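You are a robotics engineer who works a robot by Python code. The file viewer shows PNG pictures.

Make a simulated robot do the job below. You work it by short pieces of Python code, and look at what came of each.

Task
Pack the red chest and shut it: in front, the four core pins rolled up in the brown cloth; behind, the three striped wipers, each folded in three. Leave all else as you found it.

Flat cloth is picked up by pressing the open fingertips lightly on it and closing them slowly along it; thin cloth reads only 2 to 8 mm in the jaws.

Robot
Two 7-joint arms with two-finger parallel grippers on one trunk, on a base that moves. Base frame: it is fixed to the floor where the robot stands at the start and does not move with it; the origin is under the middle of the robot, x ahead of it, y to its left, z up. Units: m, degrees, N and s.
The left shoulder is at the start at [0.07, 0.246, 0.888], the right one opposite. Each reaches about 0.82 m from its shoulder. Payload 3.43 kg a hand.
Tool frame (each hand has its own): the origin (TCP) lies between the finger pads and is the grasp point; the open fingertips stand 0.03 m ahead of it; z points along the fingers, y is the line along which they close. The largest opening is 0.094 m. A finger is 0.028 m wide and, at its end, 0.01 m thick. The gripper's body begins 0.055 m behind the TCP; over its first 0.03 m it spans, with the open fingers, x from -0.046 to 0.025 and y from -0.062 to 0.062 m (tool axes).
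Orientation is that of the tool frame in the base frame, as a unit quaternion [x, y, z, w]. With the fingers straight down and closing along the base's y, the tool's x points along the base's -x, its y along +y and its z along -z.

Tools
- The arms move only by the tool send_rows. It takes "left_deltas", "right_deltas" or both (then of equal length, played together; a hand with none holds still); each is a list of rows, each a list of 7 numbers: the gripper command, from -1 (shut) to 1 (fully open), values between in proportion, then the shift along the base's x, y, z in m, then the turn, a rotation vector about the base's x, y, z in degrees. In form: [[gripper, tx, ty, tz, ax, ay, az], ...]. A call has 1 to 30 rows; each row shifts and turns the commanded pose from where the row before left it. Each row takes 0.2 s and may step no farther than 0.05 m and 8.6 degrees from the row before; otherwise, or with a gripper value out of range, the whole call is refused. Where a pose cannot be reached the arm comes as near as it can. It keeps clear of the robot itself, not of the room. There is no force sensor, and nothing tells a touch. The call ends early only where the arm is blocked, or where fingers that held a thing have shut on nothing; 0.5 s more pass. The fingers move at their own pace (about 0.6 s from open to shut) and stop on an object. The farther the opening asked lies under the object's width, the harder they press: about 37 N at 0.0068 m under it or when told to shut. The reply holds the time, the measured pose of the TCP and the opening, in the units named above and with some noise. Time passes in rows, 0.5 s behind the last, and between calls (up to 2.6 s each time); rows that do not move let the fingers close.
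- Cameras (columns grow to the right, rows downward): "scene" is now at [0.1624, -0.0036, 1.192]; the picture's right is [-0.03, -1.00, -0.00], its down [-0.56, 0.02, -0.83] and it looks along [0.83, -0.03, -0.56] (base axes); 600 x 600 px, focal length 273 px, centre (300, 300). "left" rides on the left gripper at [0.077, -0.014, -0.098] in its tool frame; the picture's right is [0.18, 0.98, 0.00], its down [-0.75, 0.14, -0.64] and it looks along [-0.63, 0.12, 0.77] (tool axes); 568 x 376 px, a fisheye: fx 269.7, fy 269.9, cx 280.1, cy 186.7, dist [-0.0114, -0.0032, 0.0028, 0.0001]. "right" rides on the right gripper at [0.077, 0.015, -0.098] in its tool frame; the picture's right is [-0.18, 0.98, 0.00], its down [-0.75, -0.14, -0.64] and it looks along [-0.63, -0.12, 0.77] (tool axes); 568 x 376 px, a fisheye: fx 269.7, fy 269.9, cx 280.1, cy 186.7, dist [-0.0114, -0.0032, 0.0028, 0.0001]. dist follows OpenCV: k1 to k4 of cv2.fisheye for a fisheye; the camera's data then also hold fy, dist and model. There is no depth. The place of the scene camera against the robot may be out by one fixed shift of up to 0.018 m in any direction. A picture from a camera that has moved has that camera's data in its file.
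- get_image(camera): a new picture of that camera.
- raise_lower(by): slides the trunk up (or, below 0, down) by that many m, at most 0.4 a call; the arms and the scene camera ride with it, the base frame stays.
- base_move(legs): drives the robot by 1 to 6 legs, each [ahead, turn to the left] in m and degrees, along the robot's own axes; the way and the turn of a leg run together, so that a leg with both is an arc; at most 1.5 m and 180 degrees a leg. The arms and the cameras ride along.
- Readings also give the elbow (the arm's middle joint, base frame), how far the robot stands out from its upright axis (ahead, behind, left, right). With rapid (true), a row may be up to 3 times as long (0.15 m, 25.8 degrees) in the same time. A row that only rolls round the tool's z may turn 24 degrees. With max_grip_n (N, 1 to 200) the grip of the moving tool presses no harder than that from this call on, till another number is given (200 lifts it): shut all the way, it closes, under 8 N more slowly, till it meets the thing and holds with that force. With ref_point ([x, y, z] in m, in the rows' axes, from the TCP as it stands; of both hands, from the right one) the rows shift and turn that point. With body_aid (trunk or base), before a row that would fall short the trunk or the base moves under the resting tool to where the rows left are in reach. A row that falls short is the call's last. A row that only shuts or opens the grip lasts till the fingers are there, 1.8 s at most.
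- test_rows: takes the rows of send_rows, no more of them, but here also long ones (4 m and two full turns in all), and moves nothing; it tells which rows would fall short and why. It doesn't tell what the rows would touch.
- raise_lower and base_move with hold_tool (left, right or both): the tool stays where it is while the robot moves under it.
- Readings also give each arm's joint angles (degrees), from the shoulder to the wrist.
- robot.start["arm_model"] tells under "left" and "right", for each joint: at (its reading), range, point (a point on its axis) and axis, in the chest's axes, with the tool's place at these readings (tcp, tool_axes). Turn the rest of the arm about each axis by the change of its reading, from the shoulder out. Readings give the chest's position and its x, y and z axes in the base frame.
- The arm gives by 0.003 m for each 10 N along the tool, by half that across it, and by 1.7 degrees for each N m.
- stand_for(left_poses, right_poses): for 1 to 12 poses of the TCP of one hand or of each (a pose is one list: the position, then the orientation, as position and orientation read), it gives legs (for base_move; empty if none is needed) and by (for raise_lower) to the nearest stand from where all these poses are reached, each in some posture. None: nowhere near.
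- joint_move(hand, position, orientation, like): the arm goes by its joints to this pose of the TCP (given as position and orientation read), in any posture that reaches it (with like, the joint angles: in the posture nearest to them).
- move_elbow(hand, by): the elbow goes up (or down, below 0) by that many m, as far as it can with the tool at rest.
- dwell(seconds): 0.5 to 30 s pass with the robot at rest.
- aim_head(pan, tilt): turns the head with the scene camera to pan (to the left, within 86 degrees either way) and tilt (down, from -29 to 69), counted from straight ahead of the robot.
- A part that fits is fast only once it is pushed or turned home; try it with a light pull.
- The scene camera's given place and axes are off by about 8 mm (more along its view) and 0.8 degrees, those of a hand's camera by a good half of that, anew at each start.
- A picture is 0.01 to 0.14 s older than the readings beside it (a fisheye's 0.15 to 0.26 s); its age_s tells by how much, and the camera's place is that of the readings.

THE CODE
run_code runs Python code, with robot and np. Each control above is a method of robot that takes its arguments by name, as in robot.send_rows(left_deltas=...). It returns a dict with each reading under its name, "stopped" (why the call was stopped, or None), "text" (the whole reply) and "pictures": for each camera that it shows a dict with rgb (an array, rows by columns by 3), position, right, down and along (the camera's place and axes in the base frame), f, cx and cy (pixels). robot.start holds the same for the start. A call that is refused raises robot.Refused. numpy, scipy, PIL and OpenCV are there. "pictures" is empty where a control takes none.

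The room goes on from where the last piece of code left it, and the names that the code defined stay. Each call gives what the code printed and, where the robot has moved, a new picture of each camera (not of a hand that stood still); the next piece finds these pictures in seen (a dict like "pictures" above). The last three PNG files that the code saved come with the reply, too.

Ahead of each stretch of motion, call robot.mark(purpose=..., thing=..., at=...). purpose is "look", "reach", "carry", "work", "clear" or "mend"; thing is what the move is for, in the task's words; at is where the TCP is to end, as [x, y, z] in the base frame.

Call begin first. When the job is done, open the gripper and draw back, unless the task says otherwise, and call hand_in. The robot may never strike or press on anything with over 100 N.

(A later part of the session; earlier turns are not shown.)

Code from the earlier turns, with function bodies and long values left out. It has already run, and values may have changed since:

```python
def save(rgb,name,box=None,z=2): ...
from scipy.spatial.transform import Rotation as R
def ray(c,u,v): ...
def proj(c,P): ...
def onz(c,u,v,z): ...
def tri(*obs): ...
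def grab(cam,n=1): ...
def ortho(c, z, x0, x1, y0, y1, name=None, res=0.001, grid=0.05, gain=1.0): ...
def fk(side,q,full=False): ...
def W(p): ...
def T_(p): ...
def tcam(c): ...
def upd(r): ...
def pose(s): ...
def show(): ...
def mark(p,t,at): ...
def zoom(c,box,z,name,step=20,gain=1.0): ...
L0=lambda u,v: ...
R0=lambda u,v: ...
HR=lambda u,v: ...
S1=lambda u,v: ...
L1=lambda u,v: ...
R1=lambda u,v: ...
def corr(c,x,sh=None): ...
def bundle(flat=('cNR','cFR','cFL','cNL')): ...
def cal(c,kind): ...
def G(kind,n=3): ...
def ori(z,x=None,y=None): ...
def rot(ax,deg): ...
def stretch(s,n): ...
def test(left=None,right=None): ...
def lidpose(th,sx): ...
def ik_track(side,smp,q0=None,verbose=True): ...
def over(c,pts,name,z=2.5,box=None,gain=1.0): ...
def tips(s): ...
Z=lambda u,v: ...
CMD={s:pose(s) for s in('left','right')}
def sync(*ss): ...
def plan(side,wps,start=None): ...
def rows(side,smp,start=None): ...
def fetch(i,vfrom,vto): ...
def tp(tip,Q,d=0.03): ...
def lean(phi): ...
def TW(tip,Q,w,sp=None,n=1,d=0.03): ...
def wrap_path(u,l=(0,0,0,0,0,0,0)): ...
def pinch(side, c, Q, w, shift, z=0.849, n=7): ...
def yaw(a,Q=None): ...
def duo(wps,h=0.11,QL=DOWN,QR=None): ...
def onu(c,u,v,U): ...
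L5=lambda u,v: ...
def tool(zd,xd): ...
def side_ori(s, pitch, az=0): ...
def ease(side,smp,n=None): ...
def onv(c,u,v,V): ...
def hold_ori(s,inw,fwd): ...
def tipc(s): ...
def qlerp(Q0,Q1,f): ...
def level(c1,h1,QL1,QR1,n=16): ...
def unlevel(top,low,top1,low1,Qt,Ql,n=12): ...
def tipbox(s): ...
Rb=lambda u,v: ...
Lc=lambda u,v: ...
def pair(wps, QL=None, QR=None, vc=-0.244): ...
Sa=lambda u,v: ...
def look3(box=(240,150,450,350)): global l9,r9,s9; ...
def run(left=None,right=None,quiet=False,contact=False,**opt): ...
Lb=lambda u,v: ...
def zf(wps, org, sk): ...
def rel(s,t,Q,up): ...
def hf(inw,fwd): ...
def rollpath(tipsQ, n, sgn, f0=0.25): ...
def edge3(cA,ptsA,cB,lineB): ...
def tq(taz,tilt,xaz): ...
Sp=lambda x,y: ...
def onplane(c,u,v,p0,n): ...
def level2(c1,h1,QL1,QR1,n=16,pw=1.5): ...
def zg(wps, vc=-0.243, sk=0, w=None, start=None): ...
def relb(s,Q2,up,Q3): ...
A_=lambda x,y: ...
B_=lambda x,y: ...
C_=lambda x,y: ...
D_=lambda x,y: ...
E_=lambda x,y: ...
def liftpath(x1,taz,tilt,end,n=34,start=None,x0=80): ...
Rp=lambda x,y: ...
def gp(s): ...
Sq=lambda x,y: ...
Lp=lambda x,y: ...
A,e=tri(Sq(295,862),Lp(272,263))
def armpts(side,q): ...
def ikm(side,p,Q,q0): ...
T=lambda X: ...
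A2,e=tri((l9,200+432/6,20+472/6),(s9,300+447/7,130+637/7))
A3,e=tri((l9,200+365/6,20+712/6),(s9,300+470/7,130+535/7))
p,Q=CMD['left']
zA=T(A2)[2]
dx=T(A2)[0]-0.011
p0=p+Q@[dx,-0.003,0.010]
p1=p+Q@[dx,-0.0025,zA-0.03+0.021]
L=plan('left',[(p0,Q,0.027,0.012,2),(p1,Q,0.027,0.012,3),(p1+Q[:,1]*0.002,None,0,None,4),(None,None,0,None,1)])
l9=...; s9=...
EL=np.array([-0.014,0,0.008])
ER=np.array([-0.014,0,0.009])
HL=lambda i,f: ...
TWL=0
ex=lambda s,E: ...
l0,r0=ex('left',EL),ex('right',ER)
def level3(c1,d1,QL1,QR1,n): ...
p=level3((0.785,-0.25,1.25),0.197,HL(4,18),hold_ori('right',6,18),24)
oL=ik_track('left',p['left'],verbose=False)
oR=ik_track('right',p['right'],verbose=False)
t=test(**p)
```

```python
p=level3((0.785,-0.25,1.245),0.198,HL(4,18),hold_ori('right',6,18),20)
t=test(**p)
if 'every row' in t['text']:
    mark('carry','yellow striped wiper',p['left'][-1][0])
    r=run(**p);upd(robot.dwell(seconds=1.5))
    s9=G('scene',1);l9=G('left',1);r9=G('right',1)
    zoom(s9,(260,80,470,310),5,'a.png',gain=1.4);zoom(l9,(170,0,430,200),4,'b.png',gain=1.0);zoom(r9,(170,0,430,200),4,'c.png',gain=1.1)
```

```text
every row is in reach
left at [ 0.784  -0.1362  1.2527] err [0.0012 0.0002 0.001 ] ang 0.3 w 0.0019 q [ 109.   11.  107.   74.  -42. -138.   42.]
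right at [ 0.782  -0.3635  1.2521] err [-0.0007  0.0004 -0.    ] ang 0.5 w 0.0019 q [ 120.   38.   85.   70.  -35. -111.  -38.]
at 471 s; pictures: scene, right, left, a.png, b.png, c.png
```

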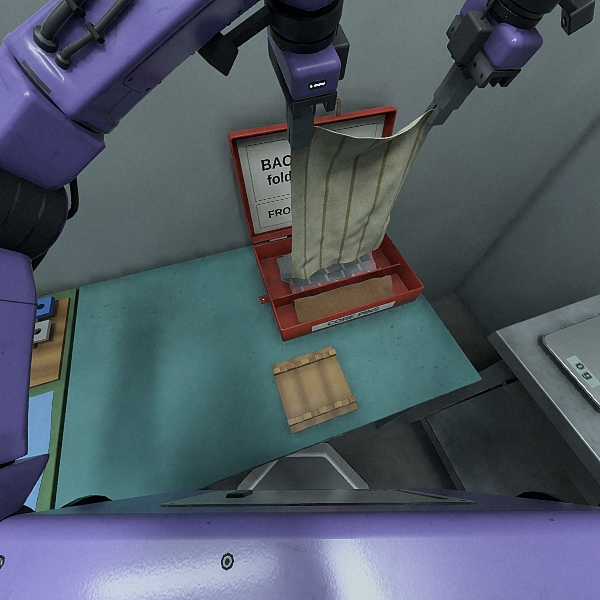

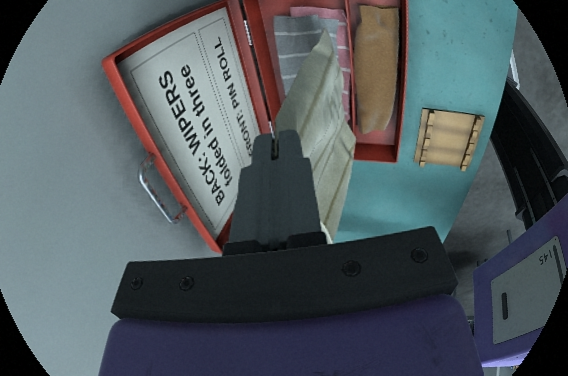

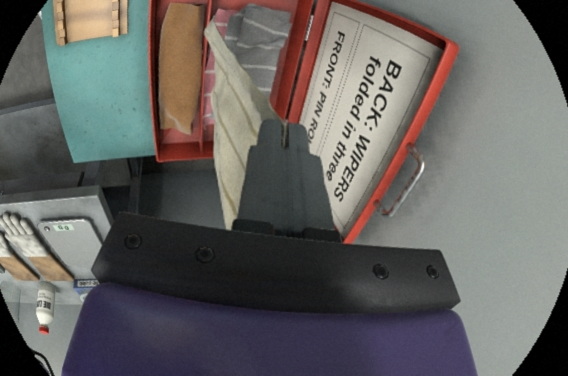

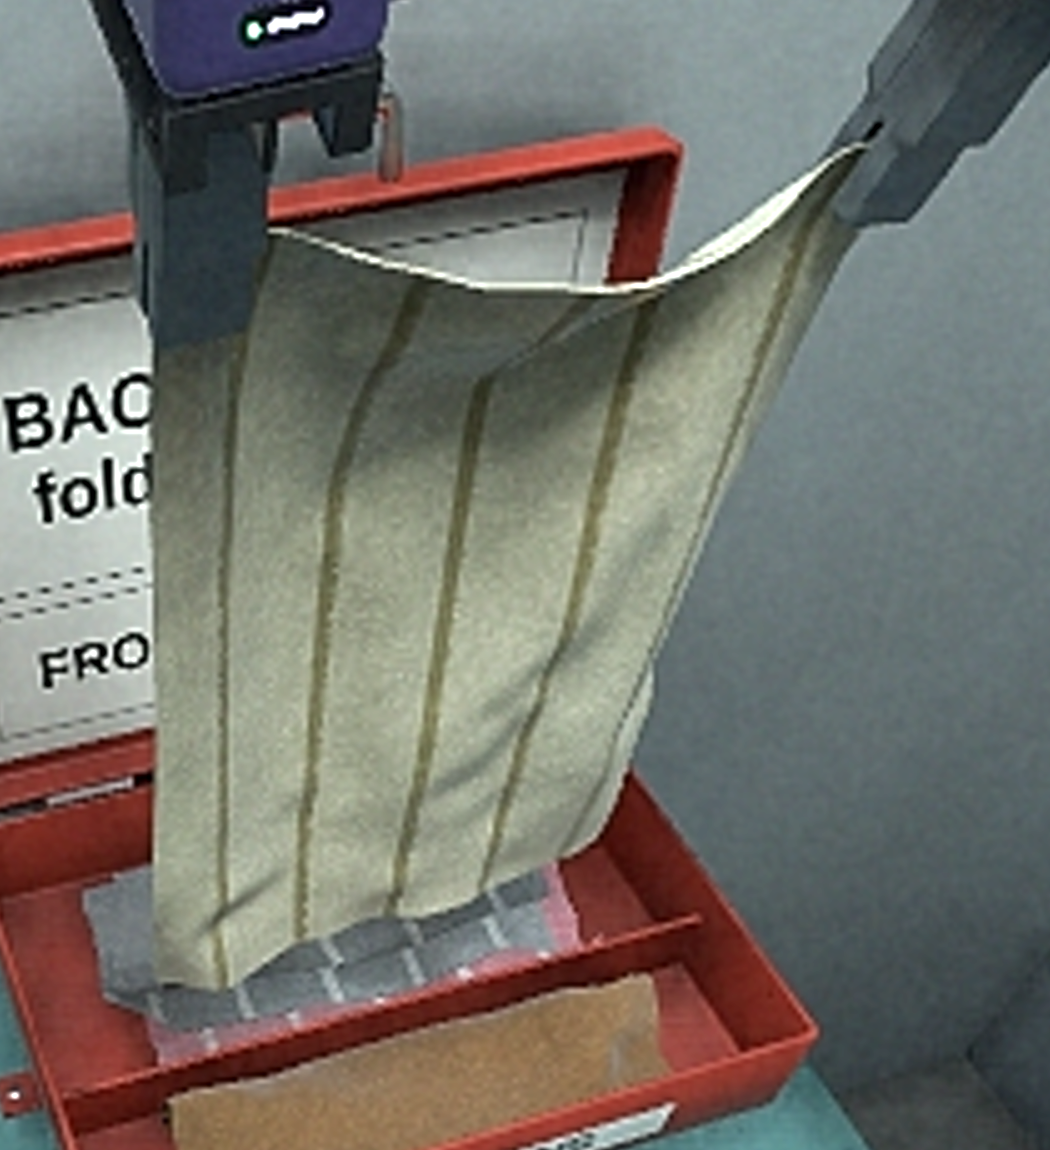

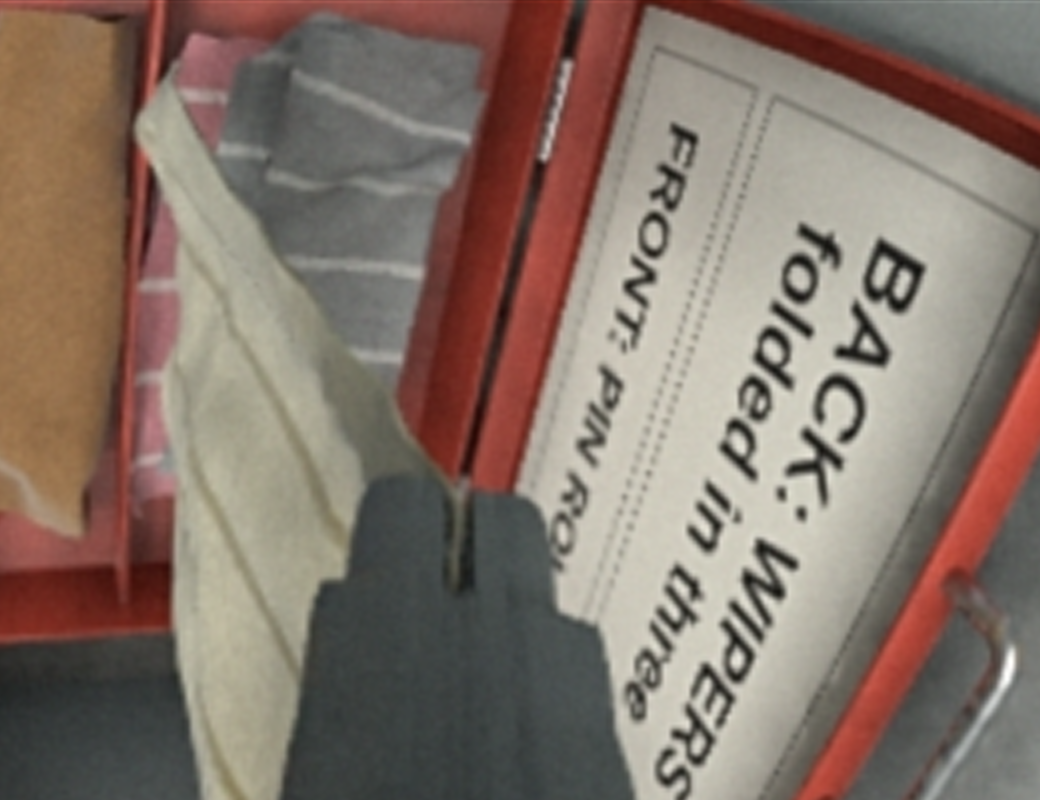

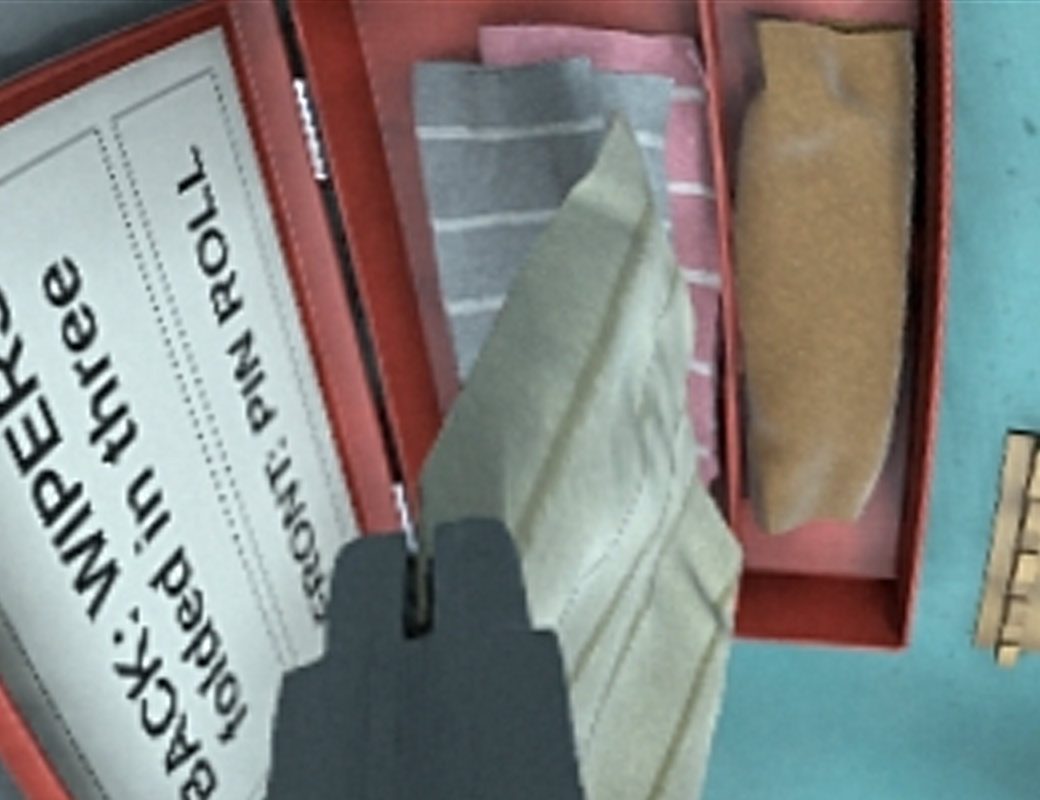

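```python
Sq=lambda x,y:(s9,260+x/5,80+y/5);Rp=lambda x,y:(r9,170+x/4,y/4);Lp=lambda x,y:(l9,170+x/4,y/4)
print('left corner',tri(Sq(160,985),Lp(168,80)));print('st1',tri(Sq(222,990),Lp(140,128)));print('right corner',tri(Sq(597,840),Rp(618,112)))
print('st5',tri(Sq(563,857),Rp(650,205)))
pts=[ex('left',EL)]+[onz(*Sq(*q),z) for q,z in[((422,277),1.240),((490,288),1.237),((580,292),1.235),((660,290),1.236),((730,245),1.24)]]+[ex('right',ER)]
print(np.round(pts,3),sum(np.linalg.norm(a-b) for a,b in zip(pts,pts[1:])))
print('grey st1 back',tri(Lp(470,138),Sq(137,868)));print('grey st2 fold',tri(Lp(267,175),Sq(237,990)),tri(Lp(267,175),Rp(668,460)) if 0 else '')
print(tipc('left'),tipc('right'))
```

```text
left corner (array([ 0.7772, -0.1222,  0.9346]), [0.0043, 0.0043])
st1 (array([ 0.7691, -0.1459,  0.929 ]), [0.0007, 0.0007])
right corner (array([ 0.8086, -0.3572,  0.9193]), [0.0045, 0.0045])
st5 (array([ 0.7953, -0.3248,  0.9351]), [0.0076, 0.0076])
[[ 0.785 -0.151  1.245]
 [ 0.76  -0.195  1.24 ]
 [ 0.754 -0.213  1.237]
 [ 0.747 -0.237  1.235]
 [ 0.74  -0.257  1.236]
 [ 0.748 -0.282  1.24 ]
 [ 0.785 -0.349  1.245]] 0.22002168126713584
grey st1 back (array([ 0.931 , -0.1558,  0.8395]), [0.0047, 0.0047])
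grey st2 fold (array([ 0.8382, -0.1852,  0.8281]), [0.0058, 0.0058]) 
[ 0.7921 -0.1386  1.2232] [ 0.7919 -0.3607  1.2237]
at 471 s; pictures: none, as the robot has not moved
```

```python
p=zg([(0.812,1.172,0.209,6,18,4,6)],vc=-0.246,sk=-2)
p={s:ease(s,p[s],8) for s in p}
t=test(**p)
if 'every row' in t['text']:
    mark('carry','yellow striped wiper',p['left'][-1][0])
    r=run(**p);upd(robot.dwell(seconds=0.6))
    s9=G('scene',1);l9=G('left',1);r9=G('right',1)
    zoom(s9,(250,110,460,320),5,'a.png',gain=1.4);zoom(l9,(170,0,430,200),4,'b.png',gain=1.0);zoom(r9,(170,0,430,200),4,'c.png',gain=1.1)
    print(tipc('left'),tipc('right'))
```

```text
every row is in reach
left at [ 0.8096 -0.1276  1.1955] err [ 0.0011 -0.0005  0.0016] ang 0.3 w 0.0019 q [ 100.   15.  108.   79.  -53. -133.   38.]
right at [ 0.8006 -0.365   1.1944] err [-0.0005  0.0003  0.0001] ang 0.5 w 0.0019 q [ 113.   38.   85.   72.  -42. -104.  -42.]
[ 0.8178 -0.1291  1.1654] [ 0.8103 -0.3622  1.166 ]
at 474 s; pictures: scene, right, left, a.png, b.png, c.png
```

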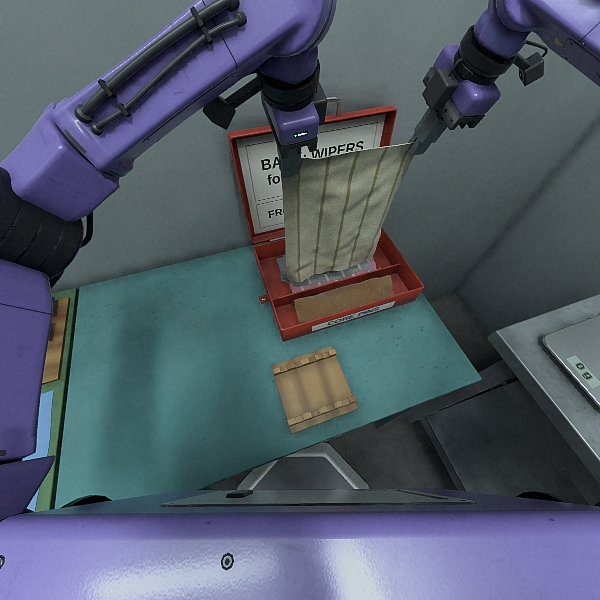

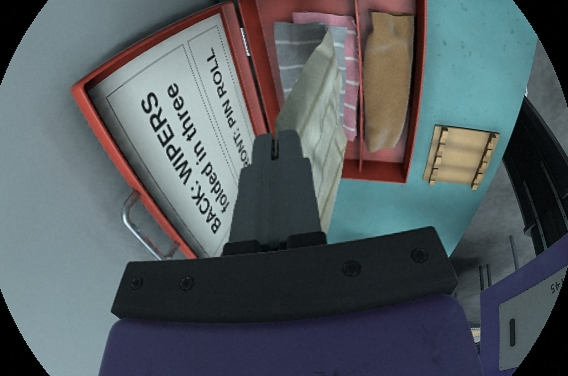

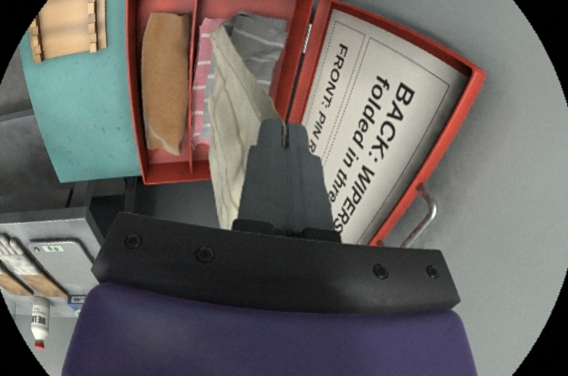

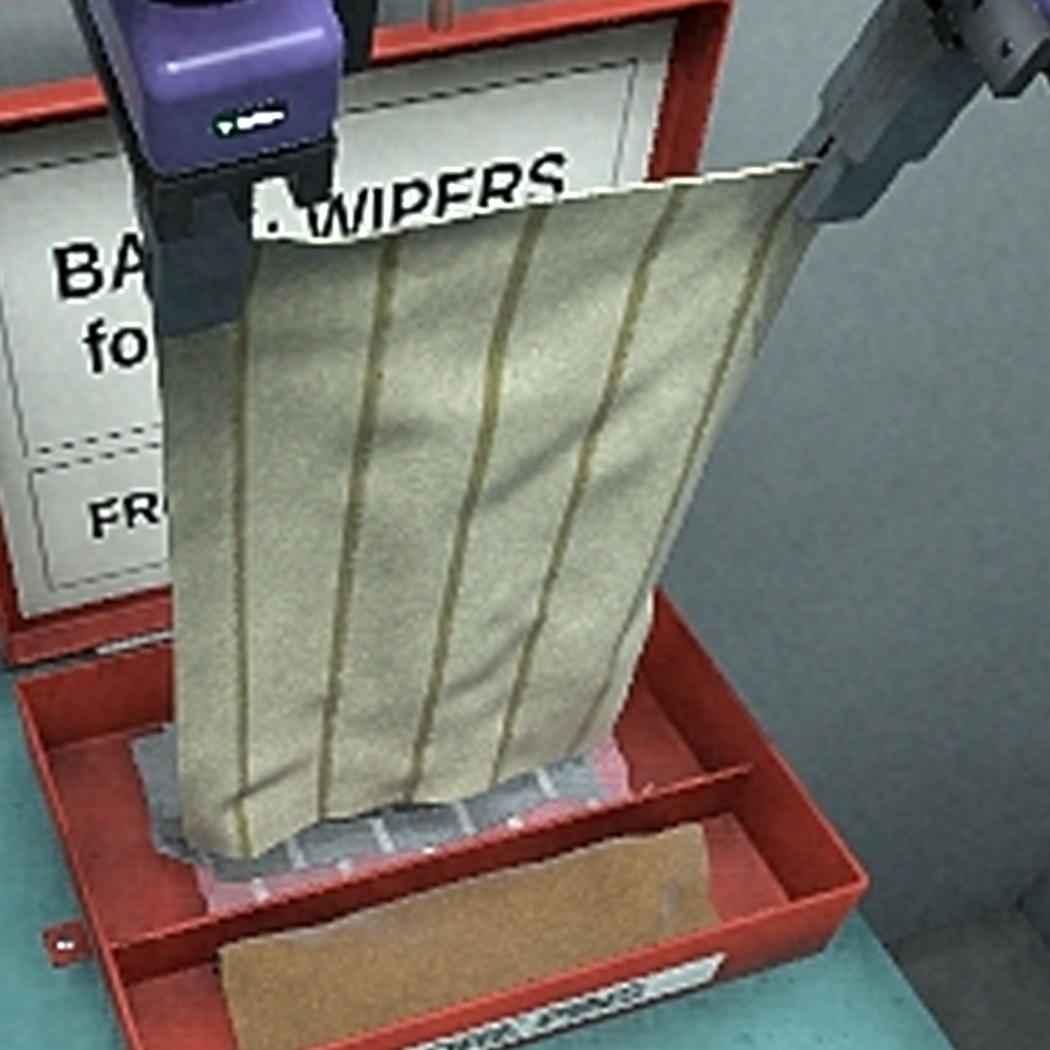

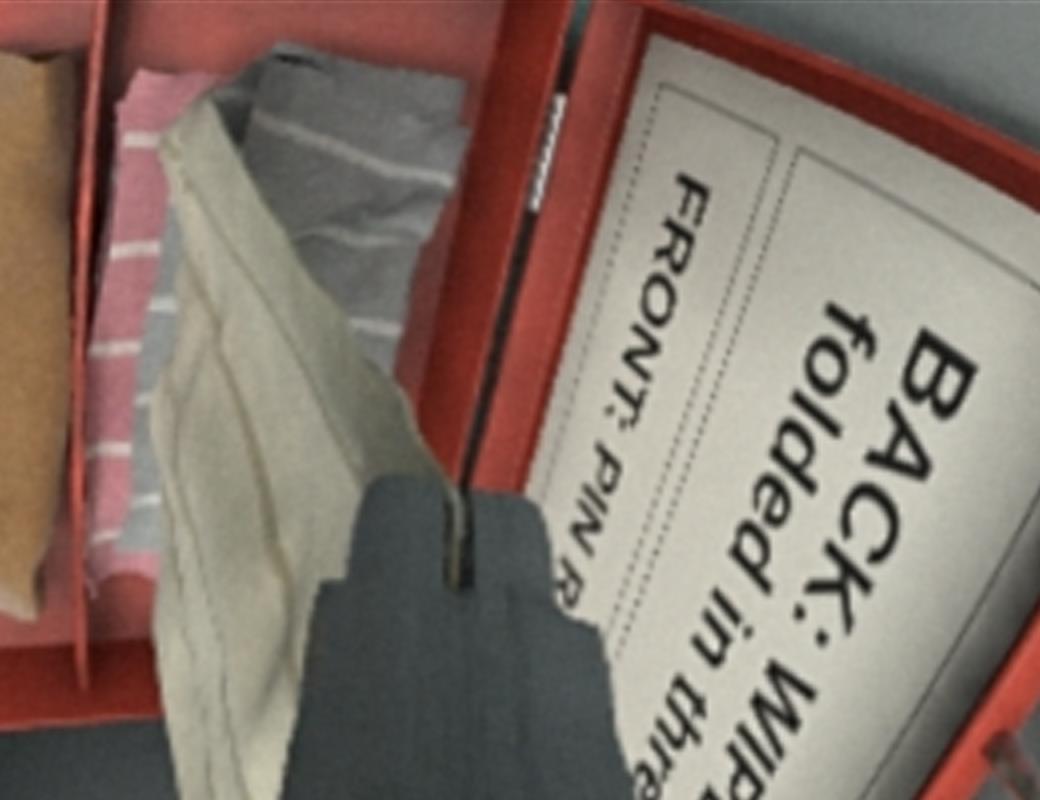

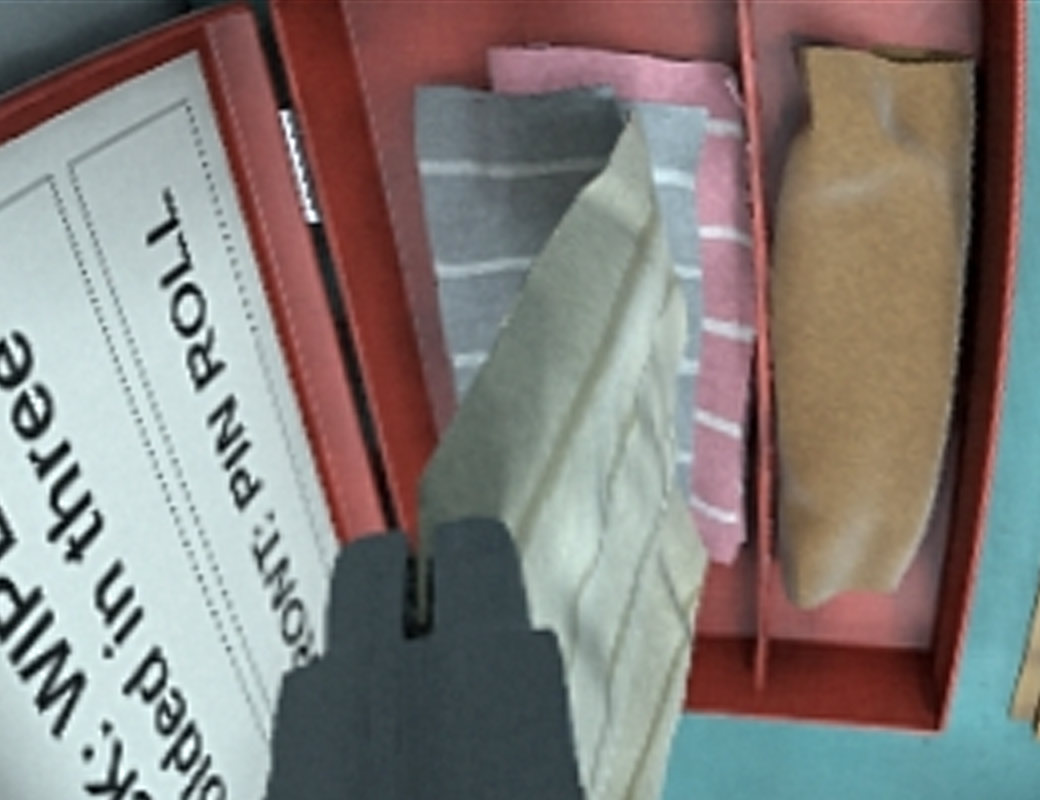

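```python
Sq=lambda x,y:(s9,250+x/5,110+y/5);Rp=lambda x,y:(r9,170+x/4,y/4);Lp=lambda x,y:(l9,170+x/4,y/4)
print(tri(Sq(185,845),Lp(207,97)),tri(Sq(245,855),Lp(163,143)),tri(Sq(605,735),Rp(635,108)))
p=zg([(0.799,1.152,0.209,2,18,4,6),(0.822,1.135,0.209,2,20,4,6),(0.853,1.113,0.209,2,23,4,6),(0.885,1.084,0.209,2,27,4,6),(0.914,1.051,0.209,2,30,4,6)],vc=-0.246,sk=-2)
p={s:ease(s,p[s],16) for s in p}
t=test(**p)
if 'every row' in t['text']:
    mark('work','yellow striped wiper, folded in three',p['left'][-1][0])
    r=run(**p)
    s9=G('scene',2);l9=G('left',1);r9=G('right',1)
    zoom(s9,(250,150,430,330),6,'a.png',gain=1.4);zoom(l9,(100,0,380,200),4,'b.png',gain=1.0);zoom(r9,(220,0,500,200),4,'c.png',gain=1.1)
```

```text
(array([ 0.8171, -0.1201,  0.877 ]), [0.0042, 0.0042]) (array([ 0.8034, -0.1436,  0.8733]), [0.0002, 0.0002]) (array([ 0.8238, -0.3583,  0.8636]), [0.0002, 0.0002])
every row is in reach
left at [ 0.9068 -0.1273  1.0722] err [ 0.0007 -0.0002  0.0013] ang 0.4 w 0.0019 q [  83.   15.  109.   75.  -93. -112.   17.]
right at [ 0.8975 -0.3656  1.0717] err [-0.0011 -0.0003  0.0004] ang 0.4 w 0.0019 q [ 97.  31.  87.  62. -65. -73. -59.]
at 478 s; pictures: scene, right, left, a.png, b.png, c.png
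```

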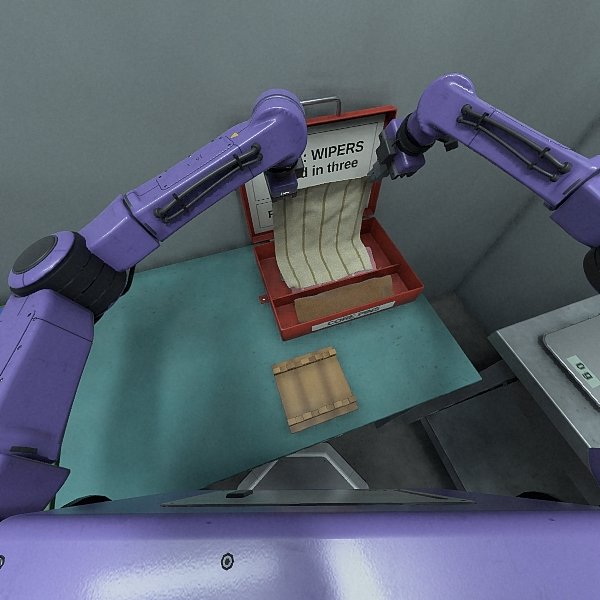

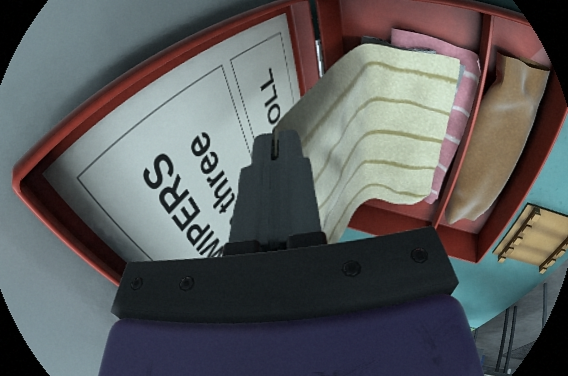

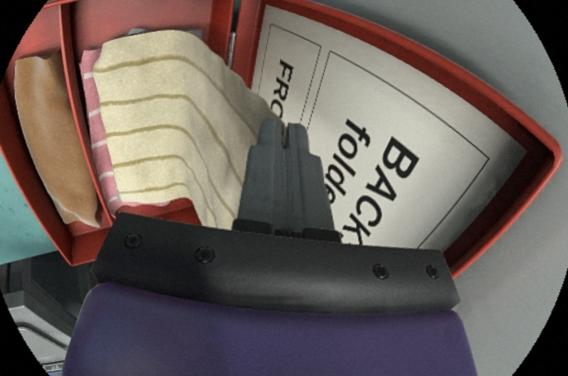

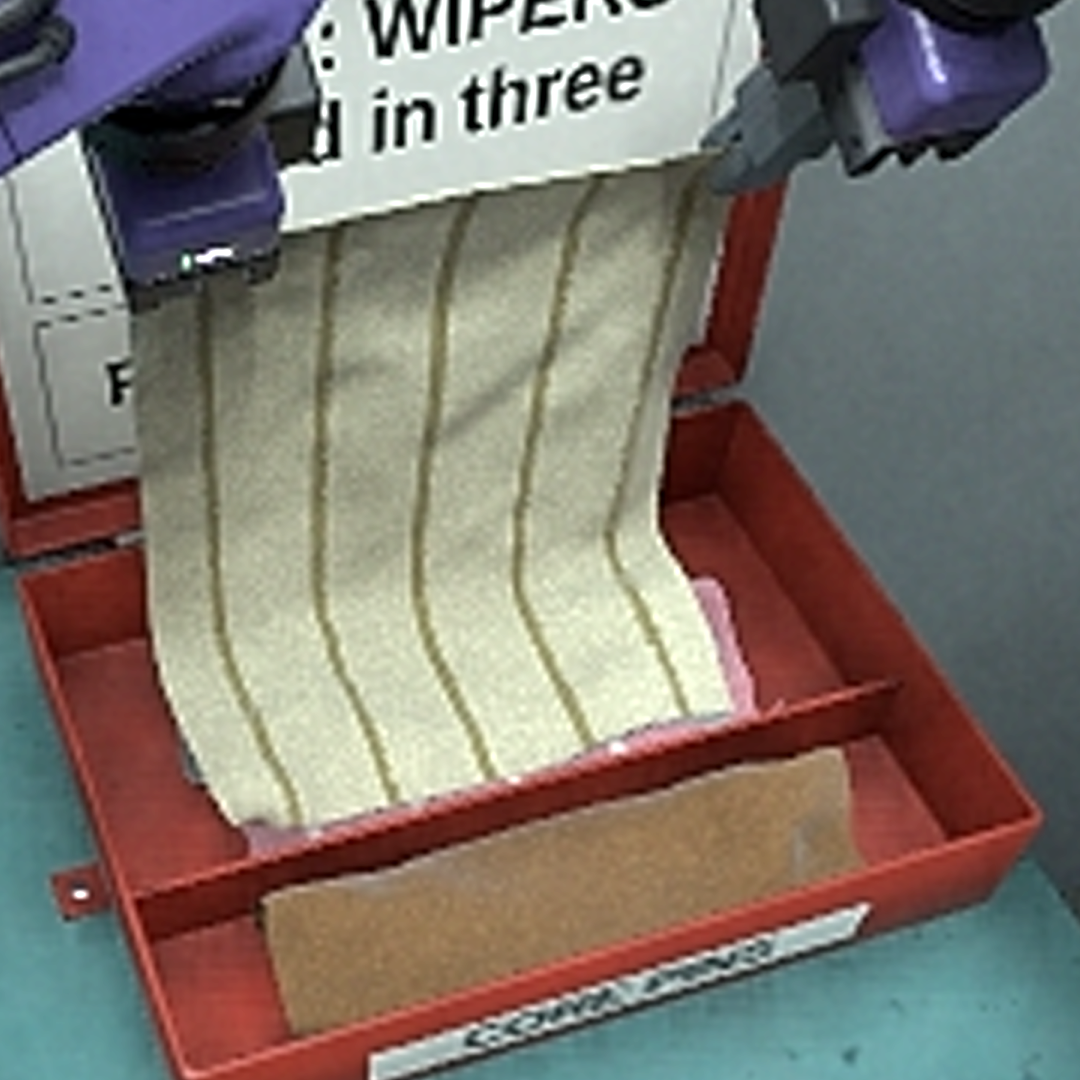

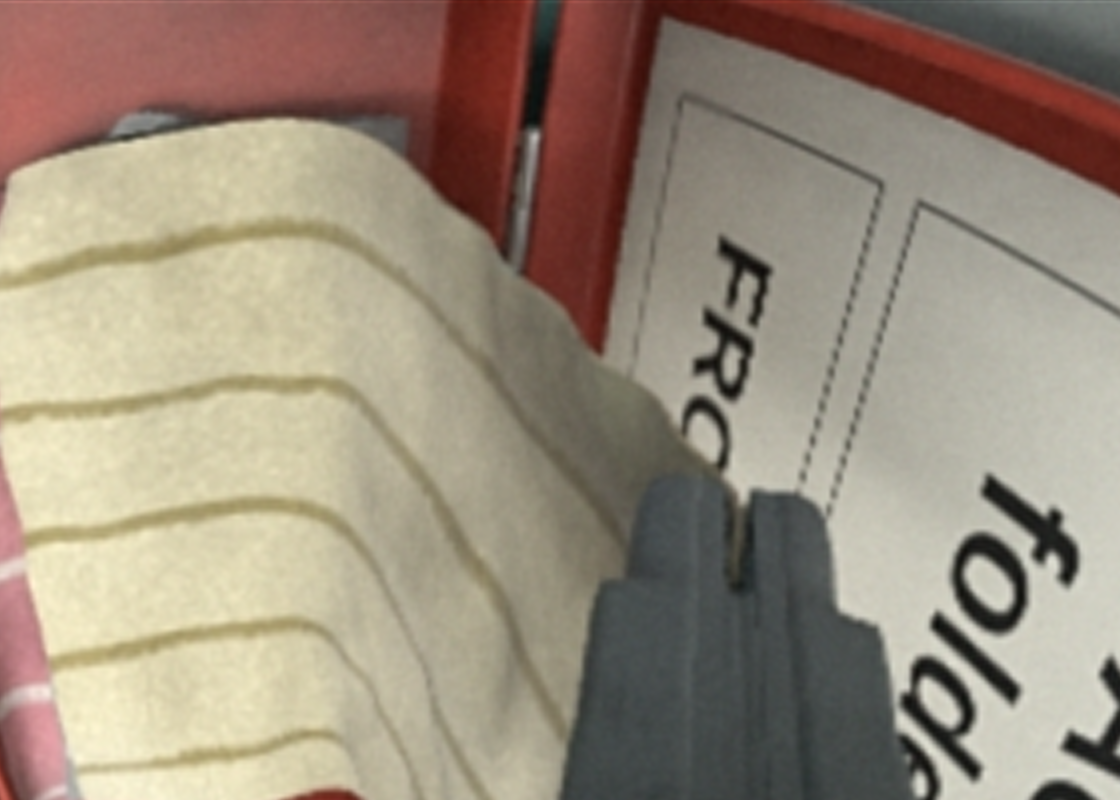

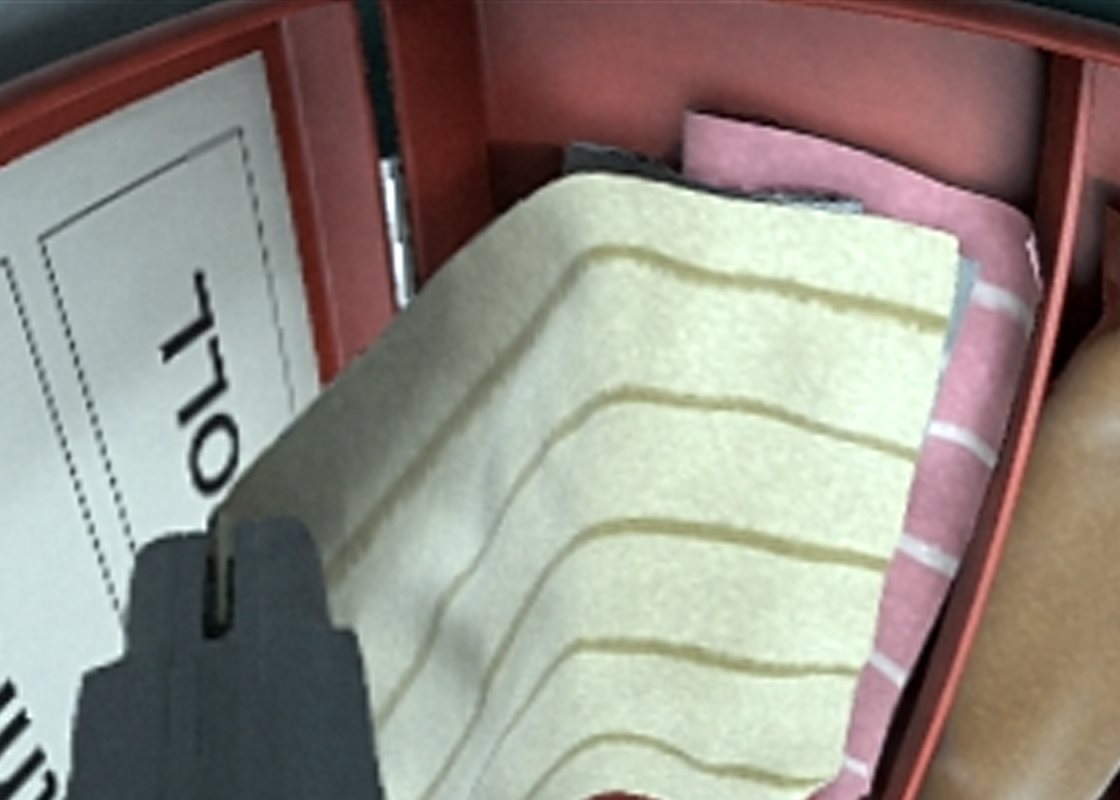

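```python
Sq=lambda x,y:(s9,250+x/6,150+y/6);Rp=lambda x,y:(r9,220+x/4,y/4);Lp=lambda x,y:(l9,100+x/4,y/4)
print('edge st5',tri(Sq(685,715),Rp(947,325),Lp(75,770)));print('edge st4',tri(Sq(590,745),Rp(915,457),Lp(50,665)));print('edge st3',tri(Sq(493,778),Rp(885,563),Lp(25,543)));print('edge st2',tri(Sq(398,800),Rp(865,668),Lp(0,415)))
print('st3');pr=edge3(Rp,[(885,563),(760,542),(650,523),(595,530),(550,575),(500,660),(470,730)],Lp,[(25,543),(160,520),(270,503),(330,520),(380,585),(420,660),(445,745),(490,800)])
P_=np.array([x[0] for x in pr]);print(np.cumsum(np.linalg.norm(np.diff(P_,axis=0),axis=1)))
```

```text
edge st5 (array([ 0.8041, -0.3326,  0.8428]), [0.0006, 0.0015, 0.0019])
edge st4 (array([ 0.8057, -0.2859,  0.8384]), [0.0007, 0.002, 0.002])
edge st3 (array([ 0.807 , -0.2397,  0.8317]), [0.0004, 0.0024, 0.0024])
edge st2 (array([ 0.8066, -0.1933,  0.8333]), [0.0017, 0.001, 0.0022])
st3
(885, 563) (array([ 0.8094, -0.2397,  0.8315]), 0.0)
(760, 542) (array([ 0.8534, -0.2393,  0.8353]), 0.0002)
(650, 523) (array([ 0.8918, -0.2401,  0.8386]), 0.0002)
(595, 530) (array([ 0.908 , -0.243 ,  0.8526]), 0.0002)
(550, 575) (array([ 0.9148, -0.2458,  0.8842]), 0.0)
(500, 660) (array([ 0.9163, -0.2481,  0.9284]), 0.0001)
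(470, 730) (array([ 0.9147, -0.249 ,  0.9576]), 0.0)
[0.0442 0.0827 0.1043 0.1367 0.1811 0.2103]
at 478 s; pictures: none, as the robot has not moved
```

```python
p=zg([(0.897,1.030,0.209,2,26,4,6),(0.868,1.003,0.209,2,20,4,6),(0.836,0.977,0.209,2,13,4,6),(0.803,0.955,0.209,2,7,4,6)],vc=-0.246,sk=-1)
p={s:ease(s,p[s],13) for s in p}
t=test(**p)
if 'every row' in t['text']:
    mark('work','yellow striped wiper, folded in three',p['left'][-1][0])
    r=run(**p)
    s9=G('scene',2);l9=G('left',1);r9=G('right',1)
    zoom(s9,(250,170,430,340),6,'a.png',gain=1.4);zoom(l9,(170,0,430,200),4,'b.png',gain=1.0);zoom(r9,(140,0,400,200),4,'c.png',gain=1.1)
```

```text
every row is in reach
left at [ 0.8029 -0.1265  0.979 ] err [0.0009 0.0005 0.0012] ang 0.4 w 0.0019 q [  74.   18.  108.   83.  -74. -117.   28.]
right at [ 0.7974 -0.365   0.9786] err [-0.0009  0.0003  0.0003] ang 0.4 w 0.0019 q [ 95.  37.  79.  73. -54. -89. -48.]
at 481 s; pictures: scene, right, left, a.png, b.png, c.png
```

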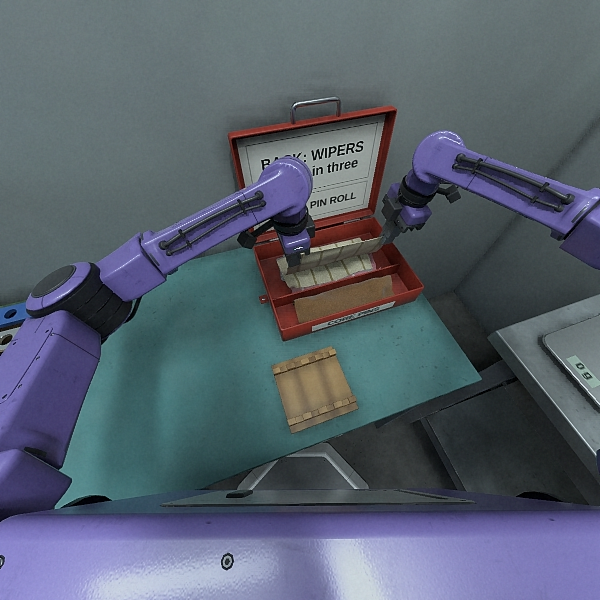

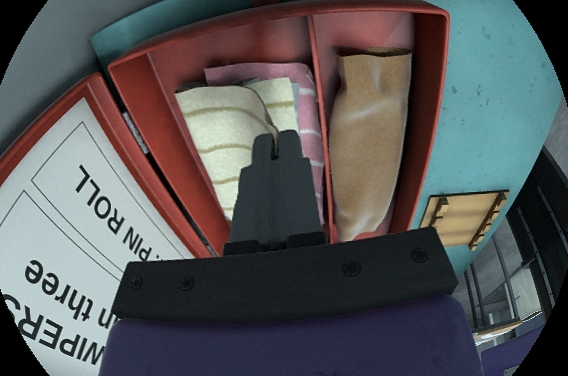

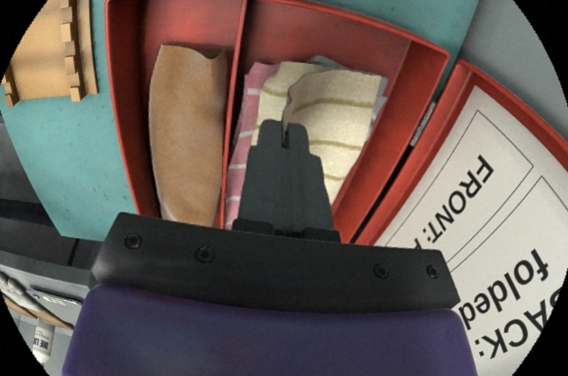

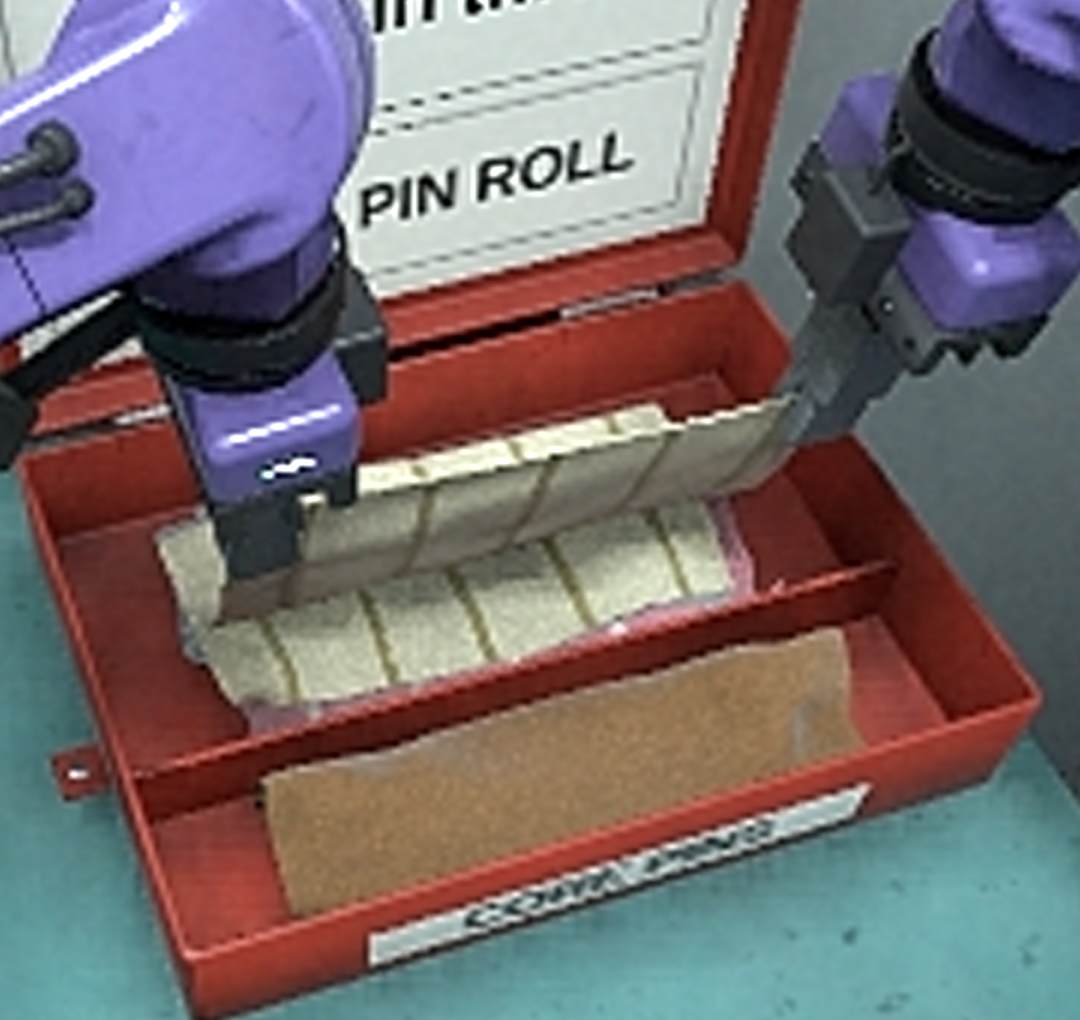

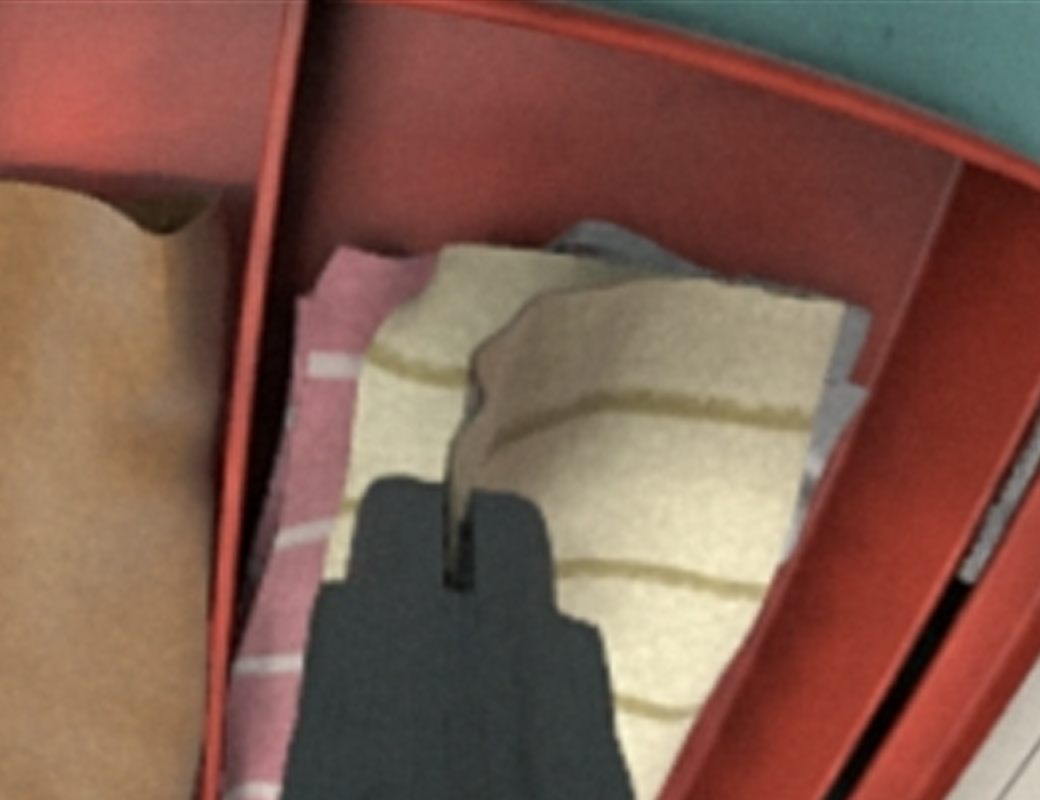

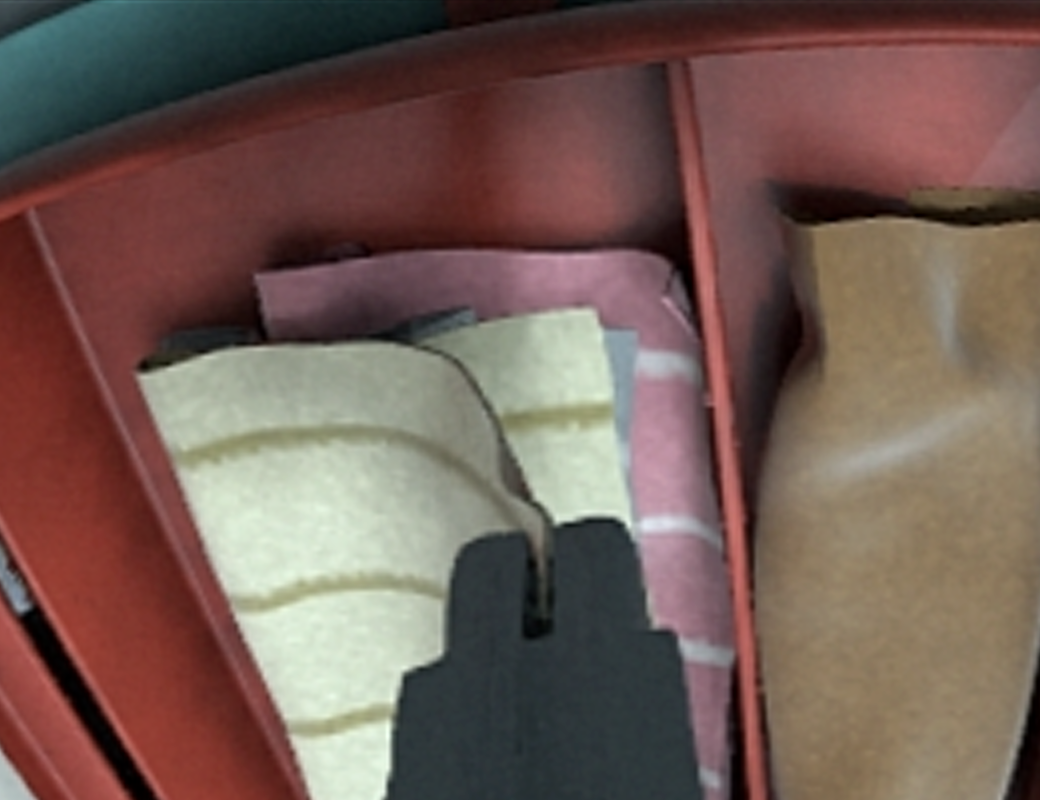

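```python
Sq=lambda x,y:(s9,250+x/6,170+y/6);Rp=lambda x,y:(r9,140+x/4,y/4);Lp=lambda x,y:(l9,170+x/4,y/4)
print('fold left',tri(Sq(157,537),Lp(845,302)));print('fold right',tri(Sq(660,405),Rp(137,375)));print('fold st3',tri(Sq(415,462),Lp(695,712),Rp(288,730)));print('fold st5',tri(Sq(612,418),Rp(177,458)))
print('edge st5',tri(Sq(685,595),Rp(612,412)),'edge st1',tri(Sq(297,703),Lp(368,352)))
```

```text
fold left (array([ 0.9101, -0.1103,  0.8481]), [0.0025, 0.0025])
fold right (array([ 0.9123, -0.3693,  0.8518]), [0.0014, 0.0014])
fold st3 (array([ 0.9182, -0.2428,  0.8471]), [0.0008, 0.0024, 0.0024])
fold st5 (array([ 0.9123, -0.3438,  0.8508]), [0.001, 0.001])
edge st5 (array([ 0.8052, -0.3337,  0.8421]), [0.0003, 0.0003]) edge st1 (array([ 0.8025, -0.1436,  0.8459]), [0.001, 0.001])
at 481 s; pictures: none, as the robot has not moved
```

```python
p=zg([(0.785,0.938,0.209,2,4,4,6),(0.785,0.926,0.209,1,3,4,6),(0.814,0.921,0.209,2,6,4,6),(0.845,0.907,0.209,2,11,4,6),(0.867,0.888,0.209,2,14,4,6),(0.879,0.874,0.209,2,16,4,6)],vc=-0.246,sk=-0.5)
p={s:ease(s,p[s],16) for s in p}
t=test(**p)
if 'every row' in t['text']:
    mark('work','yellow striped wiper, folded in three',p['left'][-1][0])
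    r=run(**p)
    s9=G('scene',2);l9=G('left',1);r9=G('right',1)
    zoom(s9,(250,170,430,340),6,'a.png',gain=1.4);zoom(l9,(100,0,400,220),3.6,'b.png',gain=1.0);zoom(r9,(170,0,470,220),3.6,'c.png',gain=1.1)
```

```text
every row is in reach
left at [ 0.8748 -0.1268  0.8977] err [0.0012 0.0001 0.0016] ang 0.3 w 0.0019 q [ 67.  14. 106.  69. -98. -99.  11.]
right at [ 0.8703 -0.3646  0.8971] err [-0.0014  0.0007  0.0005] ang 0.5 w 0.0019 q [ 83.  24.  81.  52. -64. -71. -64.]
at 485 s; pictures: scene, right, left, a.png, b.png, c.png
```

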